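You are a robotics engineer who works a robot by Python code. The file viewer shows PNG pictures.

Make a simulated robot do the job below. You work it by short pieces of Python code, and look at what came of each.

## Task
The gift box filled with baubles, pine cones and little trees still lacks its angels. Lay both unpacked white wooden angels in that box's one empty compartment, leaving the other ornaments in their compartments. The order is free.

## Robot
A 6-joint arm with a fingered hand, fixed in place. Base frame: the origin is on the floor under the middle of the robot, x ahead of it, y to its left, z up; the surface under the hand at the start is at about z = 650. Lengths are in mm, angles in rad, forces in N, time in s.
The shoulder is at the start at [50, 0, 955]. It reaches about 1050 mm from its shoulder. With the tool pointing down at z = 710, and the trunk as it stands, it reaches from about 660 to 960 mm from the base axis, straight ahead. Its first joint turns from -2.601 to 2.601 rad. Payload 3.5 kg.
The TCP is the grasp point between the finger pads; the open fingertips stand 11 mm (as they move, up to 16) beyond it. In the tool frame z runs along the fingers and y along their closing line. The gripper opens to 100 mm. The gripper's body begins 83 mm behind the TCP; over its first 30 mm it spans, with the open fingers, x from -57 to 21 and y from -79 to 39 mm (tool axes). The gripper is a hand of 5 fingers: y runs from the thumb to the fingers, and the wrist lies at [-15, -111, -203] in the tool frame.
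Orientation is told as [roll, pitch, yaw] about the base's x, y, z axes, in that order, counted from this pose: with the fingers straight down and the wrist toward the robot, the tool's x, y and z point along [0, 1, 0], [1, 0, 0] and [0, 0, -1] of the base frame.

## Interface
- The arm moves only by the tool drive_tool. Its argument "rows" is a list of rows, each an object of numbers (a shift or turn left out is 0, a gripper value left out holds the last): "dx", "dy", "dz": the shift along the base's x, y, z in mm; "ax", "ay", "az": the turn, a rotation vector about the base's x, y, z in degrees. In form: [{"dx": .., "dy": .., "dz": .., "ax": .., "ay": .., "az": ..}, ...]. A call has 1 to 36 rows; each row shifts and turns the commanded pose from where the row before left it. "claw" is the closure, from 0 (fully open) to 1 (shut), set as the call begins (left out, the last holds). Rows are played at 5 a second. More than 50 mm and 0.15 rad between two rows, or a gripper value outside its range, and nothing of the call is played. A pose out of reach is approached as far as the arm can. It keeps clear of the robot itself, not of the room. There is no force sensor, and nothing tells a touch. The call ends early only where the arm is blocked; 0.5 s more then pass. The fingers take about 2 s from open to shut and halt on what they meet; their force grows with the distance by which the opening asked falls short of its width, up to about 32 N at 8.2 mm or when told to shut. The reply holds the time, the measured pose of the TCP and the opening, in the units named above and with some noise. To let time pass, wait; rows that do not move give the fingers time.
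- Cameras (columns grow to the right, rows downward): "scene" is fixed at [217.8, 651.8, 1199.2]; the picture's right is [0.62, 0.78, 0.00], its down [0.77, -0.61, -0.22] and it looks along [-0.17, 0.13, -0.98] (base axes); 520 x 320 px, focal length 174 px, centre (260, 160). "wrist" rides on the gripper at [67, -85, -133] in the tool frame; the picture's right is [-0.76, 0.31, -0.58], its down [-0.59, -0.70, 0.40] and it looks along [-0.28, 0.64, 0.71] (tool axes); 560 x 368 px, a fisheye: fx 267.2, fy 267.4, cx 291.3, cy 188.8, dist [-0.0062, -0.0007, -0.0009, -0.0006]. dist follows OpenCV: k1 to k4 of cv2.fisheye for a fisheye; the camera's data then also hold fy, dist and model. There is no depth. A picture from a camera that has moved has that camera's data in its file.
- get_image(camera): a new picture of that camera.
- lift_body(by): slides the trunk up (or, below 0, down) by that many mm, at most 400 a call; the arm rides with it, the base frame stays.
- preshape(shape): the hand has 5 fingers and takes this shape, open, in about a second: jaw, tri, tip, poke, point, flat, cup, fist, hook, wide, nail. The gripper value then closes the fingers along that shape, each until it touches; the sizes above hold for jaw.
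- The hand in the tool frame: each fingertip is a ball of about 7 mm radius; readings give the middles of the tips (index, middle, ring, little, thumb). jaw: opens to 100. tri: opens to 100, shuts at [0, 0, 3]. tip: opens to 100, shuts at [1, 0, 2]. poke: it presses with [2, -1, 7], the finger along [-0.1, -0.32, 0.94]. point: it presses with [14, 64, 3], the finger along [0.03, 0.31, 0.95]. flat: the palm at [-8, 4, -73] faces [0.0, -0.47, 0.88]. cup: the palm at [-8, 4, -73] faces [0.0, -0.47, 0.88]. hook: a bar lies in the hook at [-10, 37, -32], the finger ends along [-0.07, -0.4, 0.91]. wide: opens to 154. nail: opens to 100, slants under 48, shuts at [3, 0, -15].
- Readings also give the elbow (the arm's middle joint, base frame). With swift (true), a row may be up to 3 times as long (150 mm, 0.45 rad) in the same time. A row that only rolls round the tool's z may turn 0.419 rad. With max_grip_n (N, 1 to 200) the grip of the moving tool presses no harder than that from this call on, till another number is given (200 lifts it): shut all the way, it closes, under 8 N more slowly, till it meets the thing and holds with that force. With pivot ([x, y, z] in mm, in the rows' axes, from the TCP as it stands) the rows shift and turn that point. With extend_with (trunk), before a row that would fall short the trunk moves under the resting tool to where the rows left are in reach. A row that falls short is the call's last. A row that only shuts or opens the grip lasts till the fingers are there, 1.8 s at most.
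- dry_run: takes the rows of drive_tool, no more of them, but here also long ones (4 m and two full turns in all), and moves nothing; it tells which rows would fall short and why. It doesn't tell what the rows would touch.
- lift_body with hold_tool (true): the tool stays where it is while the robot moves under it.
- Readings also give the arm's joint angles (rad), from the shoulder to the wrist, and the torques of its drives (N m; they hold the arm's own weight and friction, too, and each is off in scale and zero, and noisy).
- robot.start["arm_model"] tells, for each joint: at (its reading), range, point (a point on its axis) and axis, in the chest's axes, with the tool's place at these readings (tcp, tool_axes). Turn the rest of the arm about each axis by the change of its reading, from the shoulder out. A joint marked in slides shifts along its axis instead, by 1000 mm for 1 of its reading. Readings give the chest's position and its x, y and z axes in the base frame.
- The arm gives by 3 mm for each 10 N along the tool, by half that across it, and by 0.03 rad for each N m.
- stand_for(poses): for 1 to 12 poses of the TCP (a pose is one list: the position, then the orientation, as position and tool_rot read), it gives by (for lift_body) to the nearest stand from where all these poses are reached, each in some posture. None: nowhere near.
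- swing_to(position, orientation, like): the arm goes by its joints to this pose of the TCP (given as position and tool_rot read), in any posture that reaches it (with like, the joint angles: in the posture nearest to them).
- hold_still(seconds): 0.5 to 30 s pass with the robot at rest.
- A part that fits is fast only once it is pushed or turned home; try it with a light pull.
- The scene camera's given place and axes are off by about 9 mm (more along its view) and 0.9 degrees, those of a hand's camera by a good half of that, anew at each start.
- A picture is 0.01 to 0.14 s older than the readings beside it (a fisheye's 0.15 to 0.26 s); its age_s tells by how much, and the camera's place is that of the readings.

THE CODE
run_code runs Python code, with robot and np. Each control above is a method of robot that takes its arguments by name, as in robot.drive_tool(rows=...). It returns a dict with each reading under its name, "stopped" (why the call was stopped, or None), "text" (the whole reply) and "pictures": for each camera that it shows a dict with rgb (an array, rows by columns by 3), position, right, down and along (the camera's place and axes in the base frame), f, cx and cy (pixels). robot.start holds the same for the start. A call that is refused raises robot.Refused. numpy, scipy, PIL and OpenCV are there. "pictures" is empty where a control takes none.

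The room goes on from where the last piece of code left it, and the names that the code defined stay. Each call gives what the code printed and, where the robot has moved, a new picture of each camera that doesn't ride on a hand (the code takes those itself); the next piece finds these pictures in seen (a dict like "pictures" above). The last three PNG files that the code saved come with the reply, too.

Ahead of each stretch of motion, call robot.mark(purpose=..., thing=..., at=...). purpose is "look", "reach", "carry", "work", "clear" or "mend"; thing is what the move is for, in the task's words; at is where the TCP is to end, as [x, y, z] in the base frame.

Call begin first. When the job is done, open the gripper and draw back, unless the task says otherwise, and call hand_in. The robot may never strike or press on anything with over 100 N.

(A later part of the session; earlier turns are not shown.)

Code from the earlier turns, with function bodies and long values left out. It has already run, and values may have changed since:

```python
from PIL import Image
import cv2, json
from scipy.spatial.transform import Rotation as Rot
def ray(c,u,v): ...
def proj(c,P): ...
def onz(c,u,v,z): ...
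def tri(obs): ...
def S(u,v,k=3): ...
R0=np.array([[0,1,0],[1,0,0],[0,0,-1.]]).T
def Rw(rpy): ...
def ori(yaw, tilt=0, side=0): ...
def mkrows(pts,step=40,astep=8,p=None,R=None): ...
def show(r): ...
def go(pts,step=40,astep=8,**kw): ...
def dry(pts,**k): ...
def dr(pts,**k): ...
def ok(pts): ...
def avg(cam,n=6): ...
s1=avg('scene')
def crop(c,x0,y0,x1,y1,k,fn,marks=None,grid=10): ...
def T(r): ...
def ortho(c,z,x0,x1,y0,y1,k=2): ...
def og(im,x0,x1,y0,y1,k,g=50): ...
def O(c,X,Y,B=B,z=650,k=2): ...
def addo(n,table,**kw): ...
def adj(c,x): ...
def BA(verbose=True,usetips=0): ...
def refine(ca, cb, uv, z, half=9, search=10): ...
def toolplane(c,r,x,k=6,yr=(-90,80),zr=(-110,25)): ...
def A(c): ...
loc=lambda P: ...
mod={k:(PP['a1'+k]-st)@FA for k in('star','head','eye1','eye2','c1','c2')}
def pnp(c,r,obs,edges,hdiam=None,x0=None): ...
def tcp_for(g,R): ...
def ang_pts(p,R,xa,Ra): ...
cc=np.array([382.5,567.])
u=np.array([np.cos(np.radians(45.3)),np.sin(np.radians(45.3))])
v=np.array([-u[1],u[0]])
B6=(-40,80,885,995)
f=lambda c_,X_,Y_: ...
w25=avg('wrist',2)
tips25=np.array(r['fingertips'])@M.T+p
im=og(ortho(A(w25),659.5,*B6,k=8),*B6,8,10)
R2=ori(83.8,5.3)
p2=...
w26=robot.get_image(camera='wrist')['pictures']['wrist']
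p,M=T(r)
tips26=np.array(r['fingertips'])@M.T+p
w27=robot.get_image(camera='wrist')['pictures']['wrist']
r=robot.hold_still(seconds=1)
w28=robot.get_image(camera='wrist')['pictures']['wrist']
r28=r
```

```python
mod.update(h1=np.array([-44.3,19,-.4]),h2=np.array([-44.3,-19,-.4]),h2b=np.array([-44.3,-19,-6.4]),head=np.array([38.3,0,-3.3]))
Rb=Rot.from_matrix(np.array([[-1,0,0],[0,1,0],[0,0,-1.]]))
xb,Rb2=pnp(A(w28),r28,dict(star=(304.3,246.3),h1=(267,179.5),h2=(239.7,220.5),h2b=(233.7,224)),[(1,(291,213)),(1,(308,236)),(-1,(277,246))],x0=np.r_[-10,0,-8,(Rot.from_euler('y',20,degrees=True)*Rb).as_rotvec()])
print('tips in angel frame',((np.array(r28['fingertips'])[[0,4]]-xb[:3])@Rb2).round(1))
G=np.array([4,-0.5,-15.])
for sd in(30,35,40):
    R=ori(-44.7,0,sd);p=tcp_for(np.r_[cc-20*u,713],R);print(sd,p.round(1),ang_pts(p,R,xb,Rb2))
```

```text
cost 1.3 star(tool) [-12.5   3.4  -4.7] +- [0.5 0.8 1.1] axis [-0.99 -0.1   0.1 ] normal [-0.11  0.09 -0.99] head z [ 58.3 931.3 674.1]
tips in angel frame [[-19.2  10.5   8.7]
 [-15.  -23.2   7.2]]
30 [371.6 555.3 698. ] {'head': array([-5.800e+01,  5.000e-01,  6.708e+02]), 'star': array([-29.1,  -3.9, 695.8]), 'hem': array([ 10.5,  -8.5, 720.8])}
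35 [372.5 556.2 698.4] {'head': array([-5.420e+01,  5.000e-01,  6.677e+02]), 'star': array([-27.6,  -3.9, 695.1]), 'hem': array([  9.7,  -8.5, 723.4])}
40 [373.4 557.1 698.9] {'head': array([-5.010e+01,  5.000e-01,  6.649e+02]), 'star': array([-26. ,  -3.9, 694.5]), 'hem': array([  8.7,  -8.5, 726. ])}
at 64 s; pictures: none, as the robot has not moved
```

```python
mod.update(h1=np.array([-43.3,18.75,-.4]),h2=np.array([-43.3,-18.75,-.4]),h2b=np.array([-43.3,-18.75,-6.4]))
xb,Rb2=pnp(A(w28),r28,dict(star=(304.3,246.3),h1=(267,179.5),h2=(239.7,220.5),h2b=(233.7,224)),[(1,(291,213)),(1,(308,236)),(-1,(277,246))],x0=xb)
Rq=ori(-51.5,0,34);pq=tcp_for(np.r_[cc-14*u+3*v,714],Rq);print(pq,ang_pts(pq,Rq,xb,Rb2))
Ra_=ori(62,3,5);Rb_=ori(0,0,25)
seg1=[(tcp_for([50,885,708],Ra_),Ra_,20),(tcp_for([180,765,735],Rb_),Rb_,22)]
Rc_=ori(-20,0,30)
seg2=[(tcp_for([225,715,782],Rc_),Rc_,22),(pq+[0,0,68],Rq,28)]
rows,_,_=mkrows(seg1+seg2+[(pq,Rq,14)],astep=6);t=robot.dry_run(rows=rows)['text'];print(len(rows),t)
if t.startswith('every'):
    robot.mark(purpose='carry',thing='farther white wooden angel',at=[float(x) for x in pq.round()])
    r=go(seg1,astep=6)
    w29=robot.get_image(camera='wrist')['pictures']['wrist'];r29=r
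    crop(w29,200,150,400,350,6,'a.png')
```

```text
cost 1.3 star(tool) [-10.9   1.6  -7.3] +- [0.4 0.8 1.1] axis [-0.99 -0.11  0.1 ] normal [-0.11  0.11 -0.99] head z [ 56.5 929.3 676.6]
[374.8005207  561.92492181 699.3276648 ] {'head': array([-48.6,   9.5, 672.4]), 'star': array([-22.2,   1.9, 699.3]), 'hem': array([ 14.8,  -7.3, 727. ])}
32 every row is in reach
fingertips at the last pose, as now bent (base frame): [[382.0, 542.0, 712.0], [341.0, 549.0, 732.0], [326.0, 542.0, 729.0], [318.0, 533.0, 731.0], [361.0, 568.0, 713.0]]
{'t': 68.0, 'stopped': None, 'position': [182.6, 764.3, 720.1], 'tool_rot': [0.441, -0.002, 0.002], 'gripper_width': 16.8, 'fingertips': [[3.2, 15.3, -14.0], [-8.0, -14.8, -45.3], [-23.4, -18.0, -53.1], [-32.2, -16.7, -60.0], [3.0, -17.7, -14.6]], 'joint angles': [-1.536, 1.653, 0.0, 0.185, -0.667, -1.264, 1.765], 'joint torques': [-1.46, 13.87, -0.73, 3.13, -0.67, 0.26, 0.01], 'chest position': [-1.7, 2.7, 845.6]}
at 68 s; pictures: scene, a.png
```

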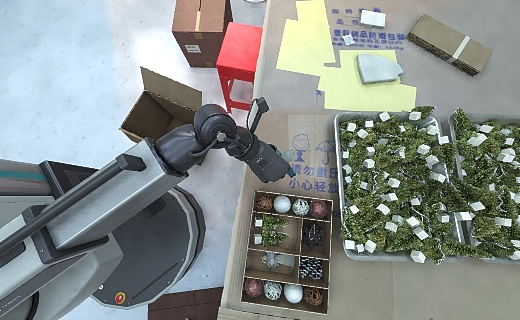

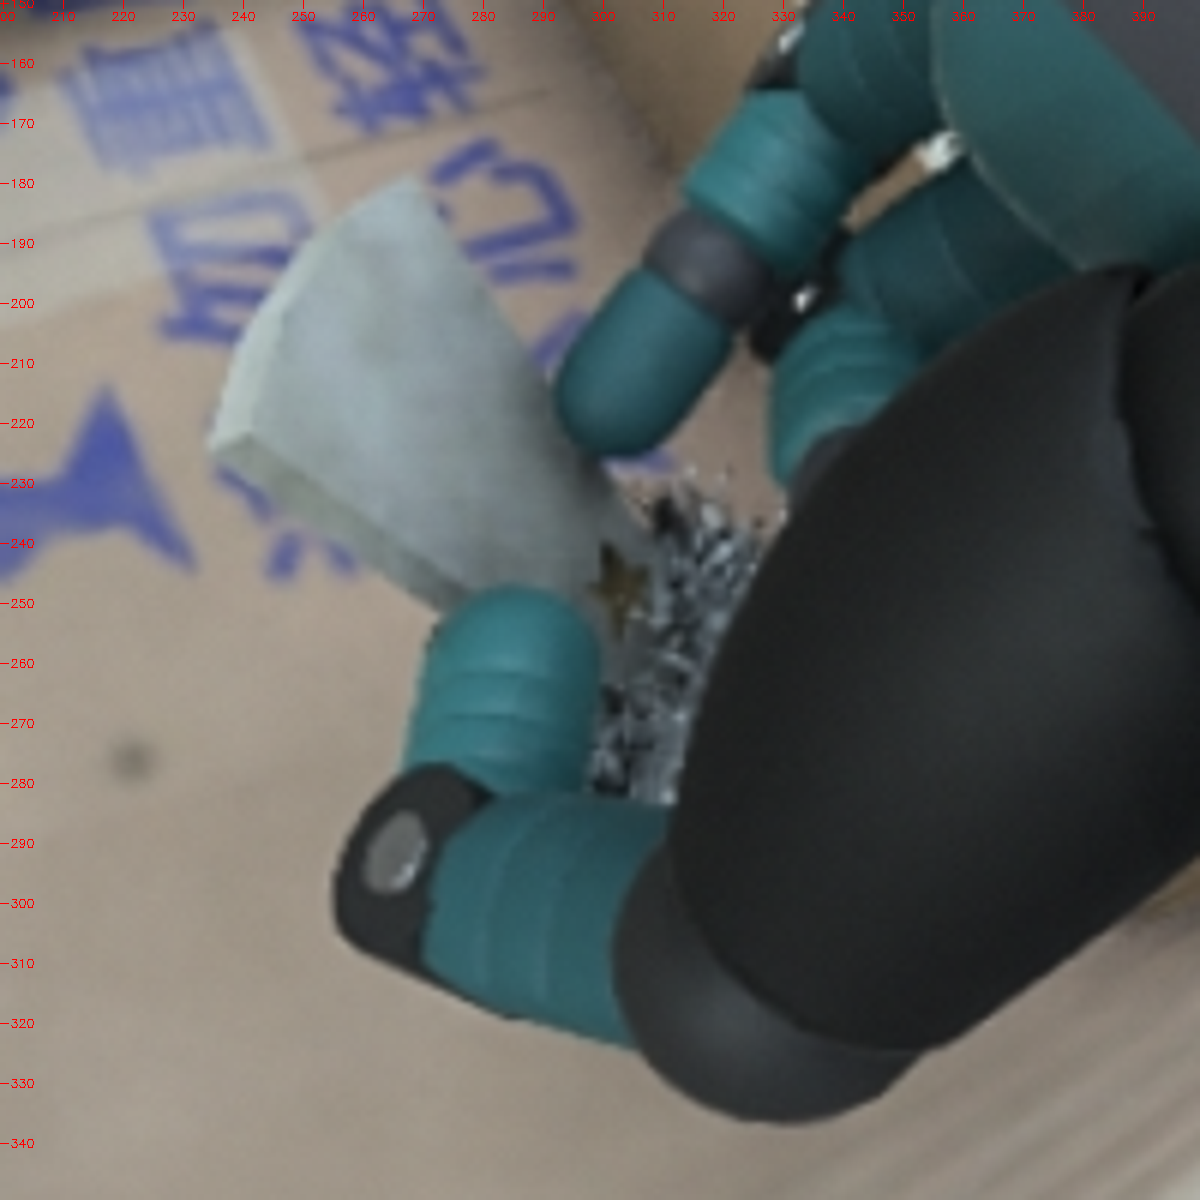

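```python
xb,Rb2=pnp(A(w29),r29,dict(star=(303,248),h1=(269,178.8),h2=(241.3,221.3),h2b=(234.5,224)),[(1,(292,214)),(1,(307,238)),(-1,(277,248))],x0=xb)
best=min(np.arange(-50,-28,.5),key=lambda y_:abs(np.subtract(*[ang_pts(np.zeros(3),ori(y_,0,34),xb,Rb2)[k][1] for k in('head','hem')])))
Rq=ori(best,0,34);pq=tcp_for(np.r_[cc,714],Rq);a_=ang_pts(pq,Rq,xb,Rb2)
pq=pq+np.r_[(-49-a_['head'][0])*u-a_['star'][1]*v,0];print(best,pq,ang_pts(pq,Rq,xb,Rb2))
seg2=[(tcp_for([222,718,782],Rc_),Rc_,24),(pq+[0,0,66],Rq,32),(pq+[0,0,20],Rq,16),(pq+[0,0,4],Rq,8)]
rows,_,_=mkrows(seg2+[(pq,Rq,14)],astep=6);t=robot.dry_run(rows=rows)['text'];print(len(rows),t)
if t.startswith('every') and -44<best<-30:
    robot.mark(purpose='carry',thing='farther white wooden angel',at=[float(x) for x in pq.round()])
    r=go(seg2,astep=6)
    w30=robot.get_image(camera='wrist')['pictures']['wrist'];r30=r
    print(ang_pts(np.array(r['position']),Rw(r['tool_rot']),xb,Rb2))
    crop(w30,130,80,430,368,4,'a.png',grid=20)
    s30=robot.get_image(camera='scene')['pictures']['scene'];crop(s30,225,200,345,320,8,'s.png')
```

```text
cost 1.4 star(tool) [-10.3   1.   -7.7] +- [0.5 0.8 1.1] axis [-0.98 -0.11  0.18] normal [-0.18  0.08 -0.98] head z [179.2 722.6 698. ]
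-36.0 [372.6417911  561.26452803 699.3276648 ] {'head': array([-49. ,   0.7, 671.1]), 'star': array([-23.6,   0. , 700. ]), 'hem': array([1.240e+01, 5.000e-01, 7.304e+02])}
17 every row is in reach
fingertips at the last pose, as now bent (base frame): [[383.0, 544.0, 713.0], [343.0, 540.0, 733.0], [331.0, 528.0, 730.0], [324.0, 518.0, 732.0], [356.0, 563.0, 713.0]]
{'t': 71.6, 'stopped': None, 'position': [373.0, 557.6, 703.0], 'tool_rot': [0.6, 0.0, -0.624], 'gripper_width': 16.5, 'fingertips': [[3.2, 15.3, -14.0], [-8.0, -14.8, -45.3], [-23.4, -18.0, -53.1], [-32.2, -16.7, -60.0], [3.0, -17.7, -14.6]], 'joint angles': [-1.271, 1.606, 0.0, 0.063, -0.817, -1.356, 2.182], 'joint torques': [-1.06, 11.17, -0.78, 2.09, -0.72, 0.16, -0.08], 'chest position': [-1.4, 2.5, 845.6]}
{'head': array([-51.1,  -2.3, 674.5]), 'star': array([-25.9,  -2.9, 703.6]), 'hem': array([  9.8,  -2.2, 734.2])}
at 72 s; pictures: scene, a.png, s.png
```

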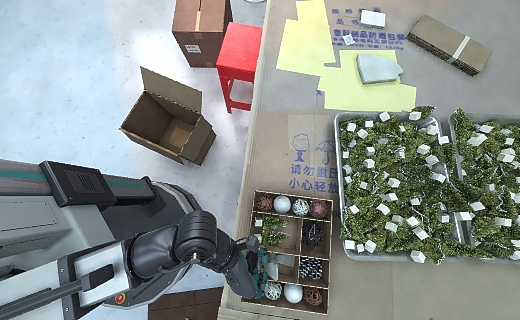

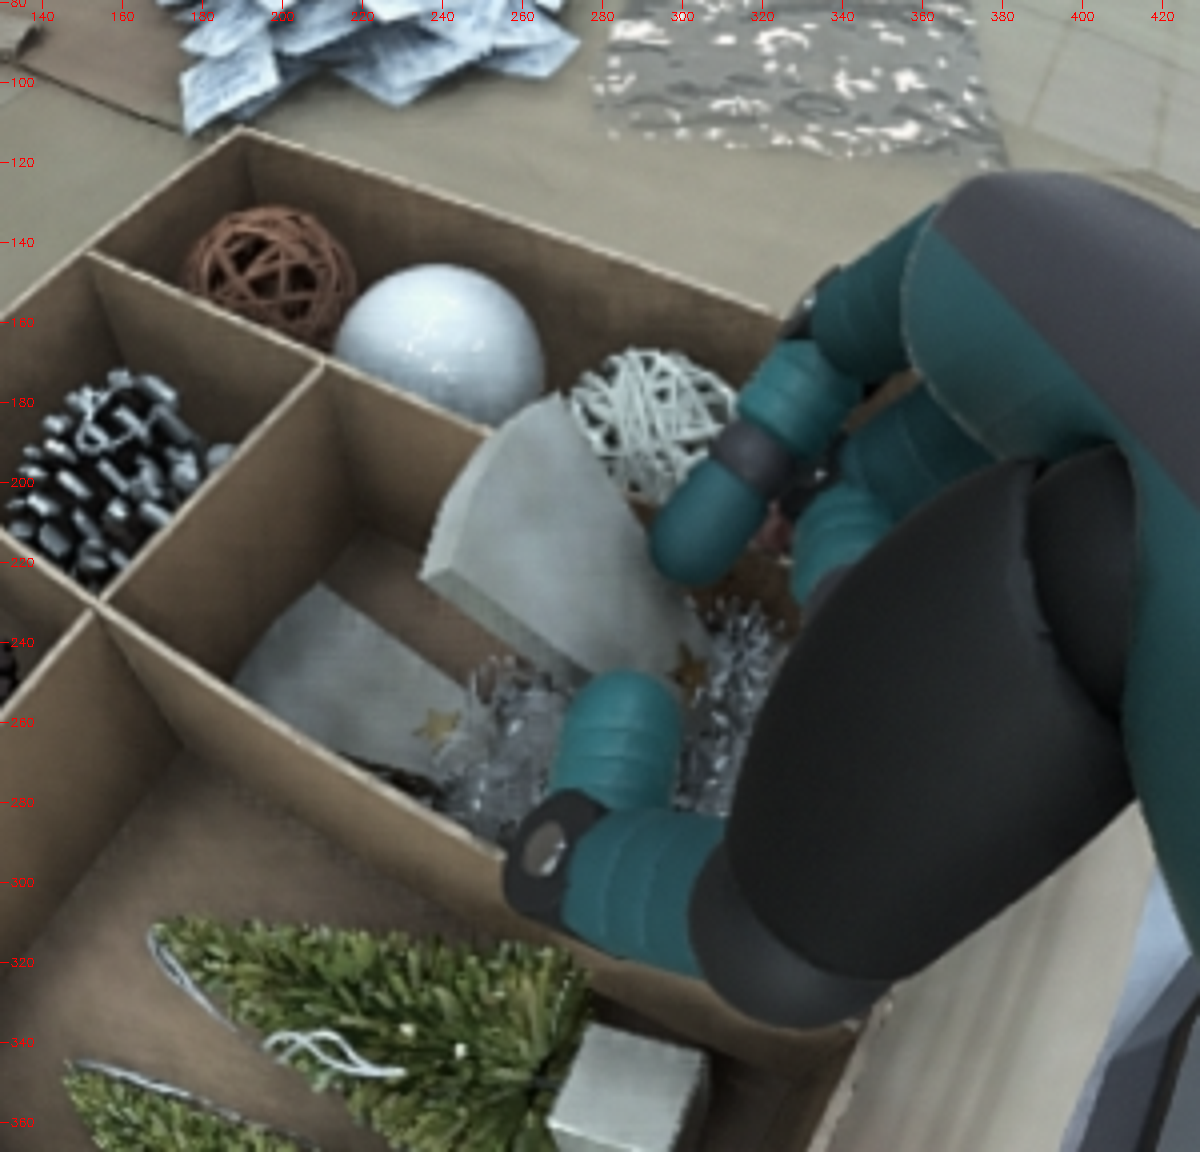

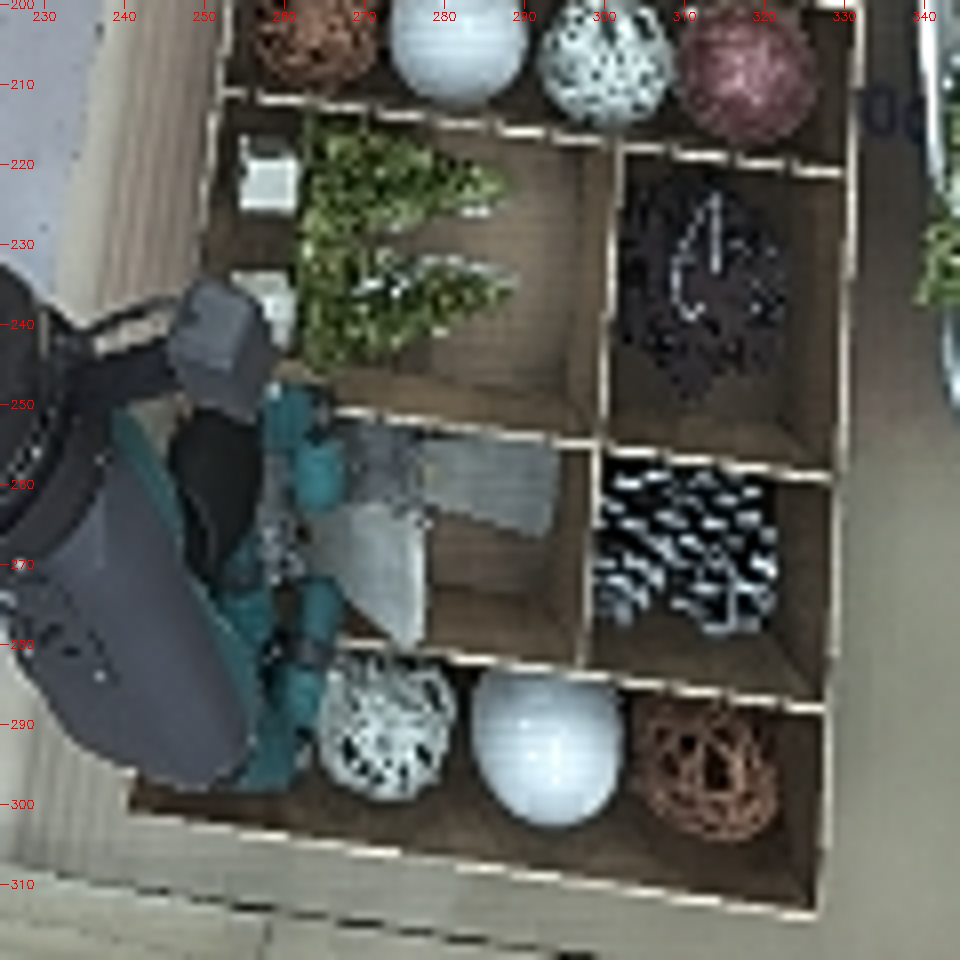

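```python
pr=pq+np.r_[2*v+1*u,-0.8]
r=go([(pr,Rq,3)])
robot.mark(purpose='clear',thing='farther white wooden angel',at=[290,560,830])
r=robot.drive_tool(rows=[{}],claw=0.62);show(r)
r=go([(pr+[0,0,30],Rq,10),(pr+[-15,0,75],ori(best,0,28),22)],astep=6)
w31=avg('wrist',2);r31=r
crop(w31,100,100,400,368,4,'a.png',grid=20)
s31=avg('scene',2);crop(s31,225,180,345,320,8,'s.png')
```

```text
{'t': 72.3, 'stopped': None, 'position': [372.3, 558.6, 701.2], 'tool_rot': [0.6, 0.0, -0.627], 'gripper_width': 16.5, 'fingertips': [[3.2, 15.3, -14.0], [-8.0, -14.8, -45.3], [-23.4, -18.0, -53.1], [-32.2, -16.7, -60.0], [3.0, -17.7, -14.6]], 'joint angles': [-1.272, 1.599, 0.0, 0.065, -0.817, -1.354, 2.187], 'joint torques': [-1.26, 10.74, -0.51, 1.98, -0.49, 0.08, -0.05], 'chest position': [-2.2, 1.8, 844.0]}
{'t': 74.3, 'stopped': None, 'position': [370.6, 558.6, 700.7], 'tool_rot': [0.593, -0.001, -0.627], 'gripper_width': 37.8, 'fingertips': [[2.0, 25.6, -14.2], [-8.8, -12.5, -33.0], [-24.1, -17.1, -42.0], [-34.0, -13.6, -43.9], [1.3, -26.6, -14.4]], 'joint angles': [-1.274, 1.6, 0.0, 0.065, -0.817, -1.361, 2.185], 'joint torques': [-0.05, 9.72, -0.66, 2.15, -0.71, 0.04, 0.05], 'chest position': [-2.4, 1.7, 843.9]}
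{'t': 76.1, 'stopped': None, 'position': [358.2, 558.8, 772.7], 'tool_rot': [0.494, 0.005, -0.626], 'gripper_width': 37.8, 'fingertips': [[2.0, 25.6, -14.2], [-8.8, -12.5, -33.0], [-24.2, -15.9, -41.0], [-34.0, -16.6, -47.6], [1.3, -26.6, -14.4]], 'joint angles': [-1.286, 1.751, 0.0, 0.086, -0.761, -1.543, 2.021], 'joint torques': [-1.06, 10.98, -0.48, 6.02, -0.83, 0.22, 0.02], 'chest position': [-2.1, 1.9, 843.9]}
at 76 s; pictures: scene, a.png, s.png
```

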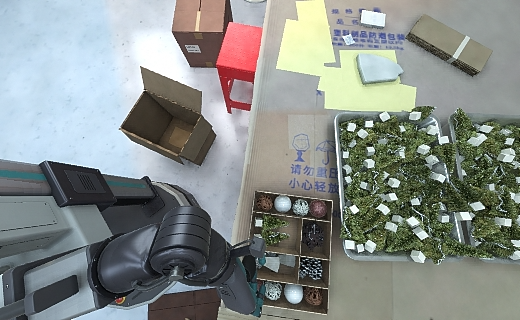

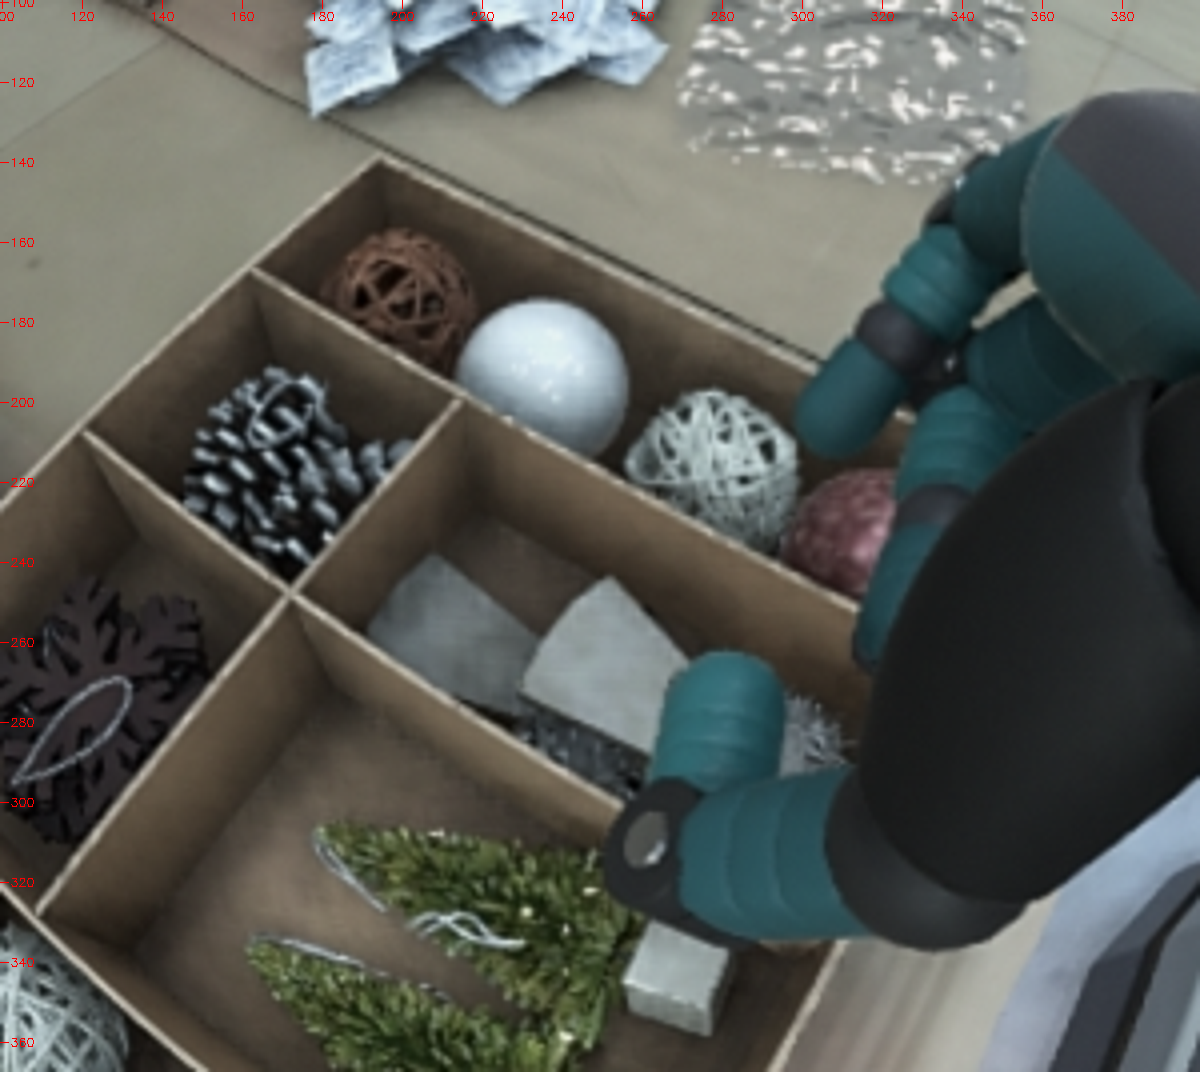

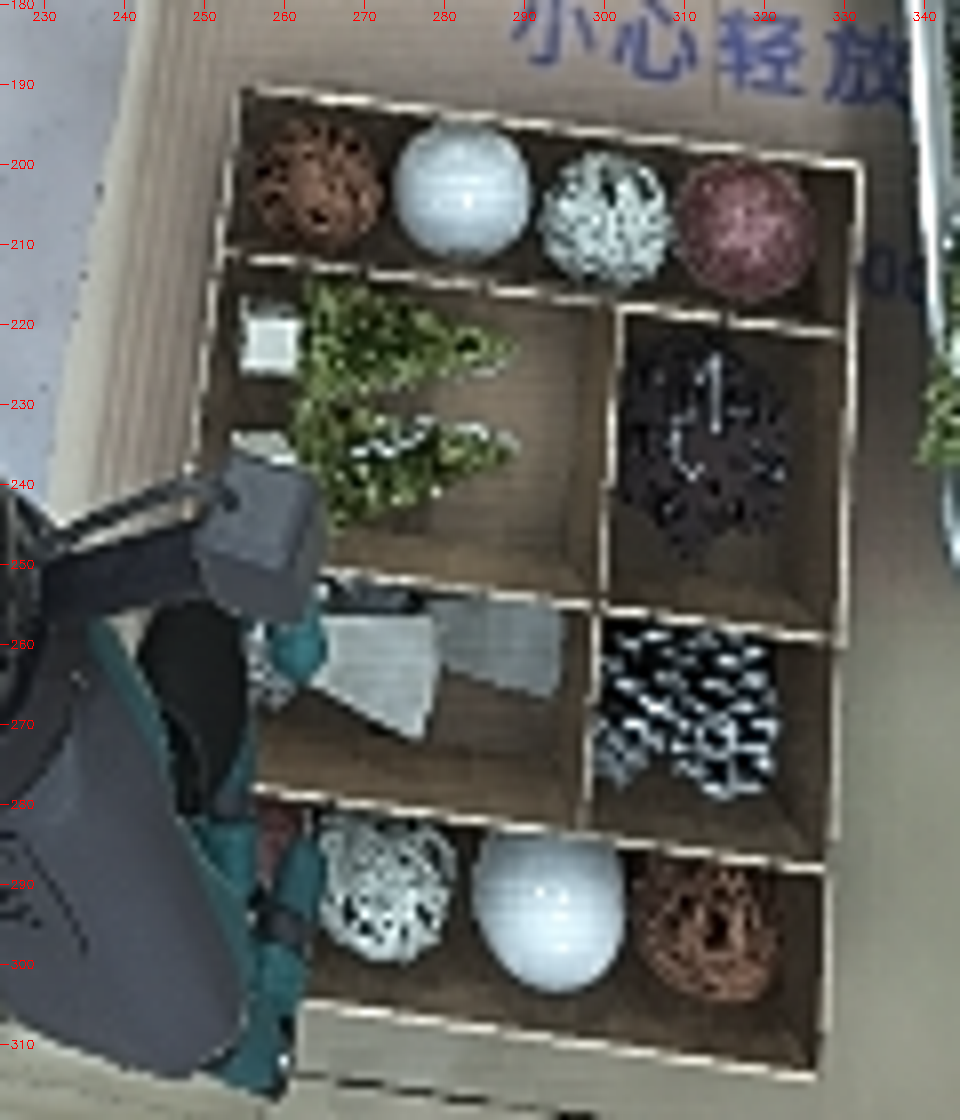

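```python
path=[((262,570,850),ori(-15,0,5),25)]
rows,_,_=mkrows(path,astep=6);t=robot.dry_run(rows=rows)['text'];print(t)
if t.startswith('every'):
    robot.mark(purpose='clear',thing='gift box',at=[262,570,850])
    r=go(path,astep=6,claw=0.0)
    w32=avg('wrist',3);s32=avg('scene',3)
    crop(w32,60,80,330,330,4,'a.png',grid=20)
    Image.fromarray(np.hstack([crop(s1,225,180,345,320,6,'s.png'),crop(s32,225,180,345,320,6,'s.png')])).save('s.png')
```

```text
every row is in reach
fingertips at the last pose, as now bent (base frame): [[289.0, 560.0, 864.0], [249.0, 558.0, 882.0], [241.0, 543.0, 888.0], [238.0, 533.0, 894.0], [237.0, 574.0, 864.0]]
{'t': 78.2, 'stopped': None, 'position': [263.6, 566.0, 848.8], 'tool_rot': [0.093, 0.001, -0.264], 'gripper_width': 85.2, 'fingertips': [[0.5, 55.4, -1.2], [-8.8, -12.5, -33.0], [-24.2, -15.9, -41.0], [-34.0, -16.6, -47.6], [0.0, -58.9, 3.4]], 'joint angles': [-1.396, 1.918, 0.0, 0.124, -0.672, -1.824, 1.485], 'joint torques': [-1.19, 10.92, -0.51, 11.37, -0.67, 0.18, 0.03], 'chest position': [-2.2, 1.9, 843.9]}
at 82 s; pictures: scene, a.png, s.png
```

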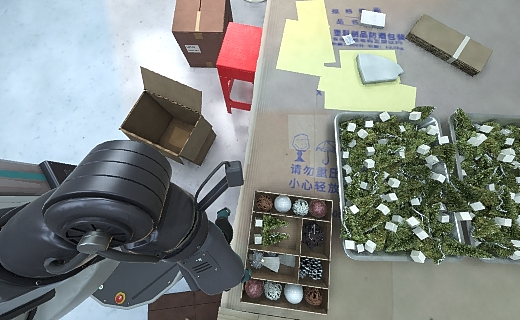

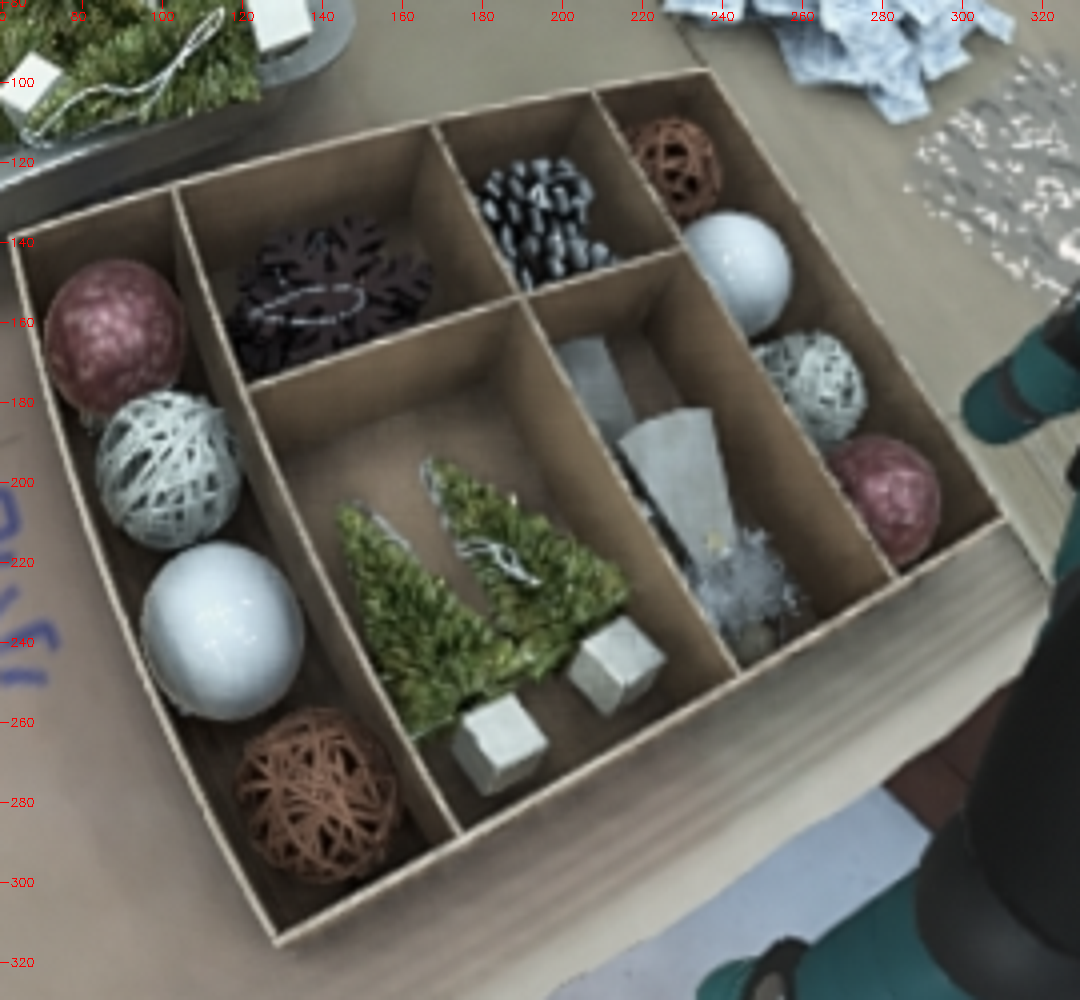

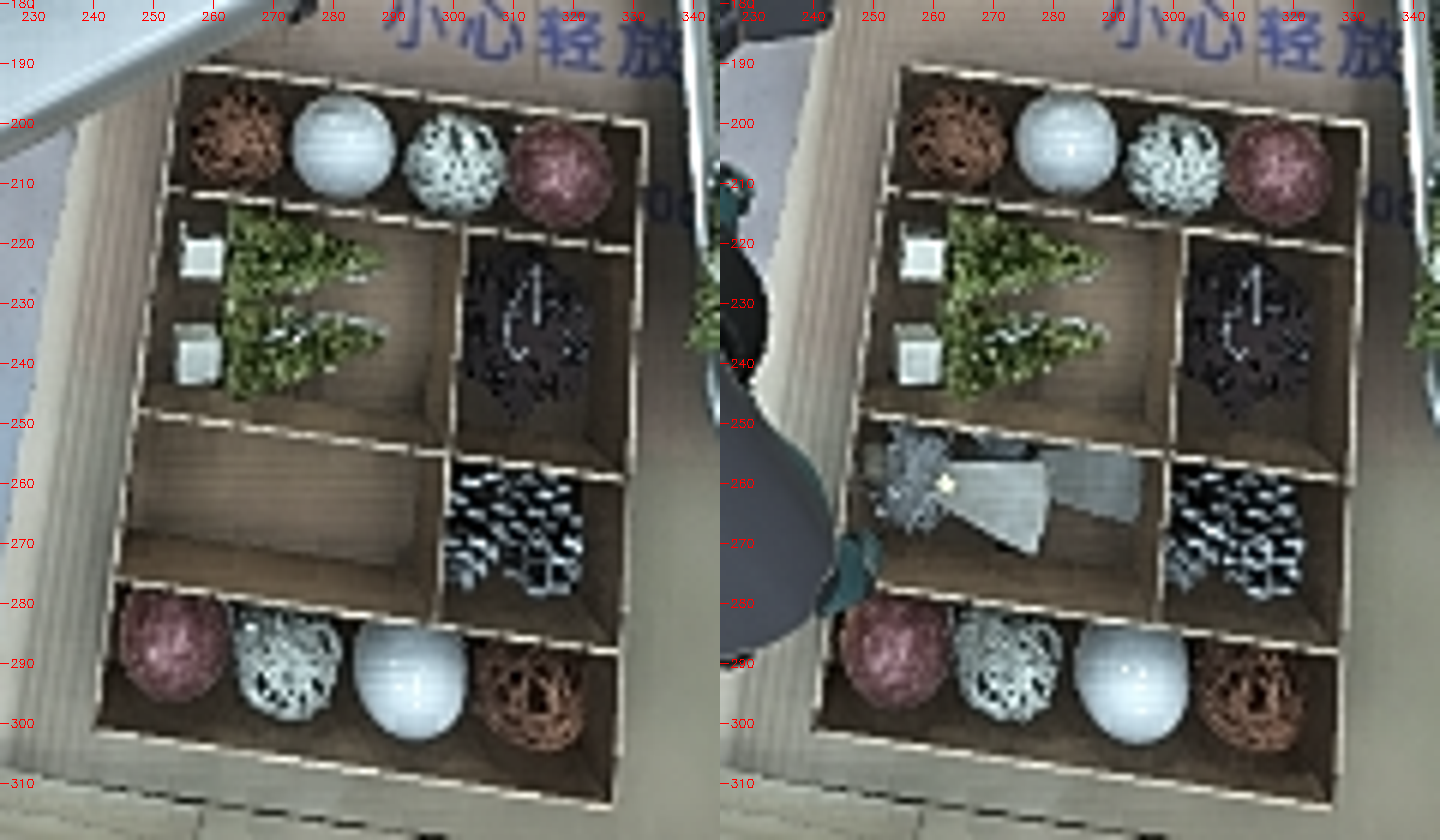

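```python
q=lambda X_,Y_,x0,y0:(x0+(X_+.5)/4-.5,y0+(Y_+.5)/4-.5)
for n,a_,b_ in(('upper hem 1',(610,577),(711,408)),('upper hem 2',(522,687),(619,442)),('lower hem',(436,555),(603,336)),('rim',(291,593),(522,295))):
    print(n,tri([(A(w31),*q(*a_,100,100)),(A(w32),*q(*b_,60,80))]))
```

```text
upper hem 1 (array([405. , 565.6, 690.5]), [0.0, 0.0])
upper hem 2 (array([385.3, 591.4, 680.9]), [0.0, 0.0])
lower hem (array([430. , 606.6, 671. ]), [0.4, 0.4])
rim (array([404.6, 639.2, 709.9]), [0.4, 0.4])
at 82 s; pictures: none, as the robot has not moved
```

Request:
hand_in()

```text
Handed in.
```

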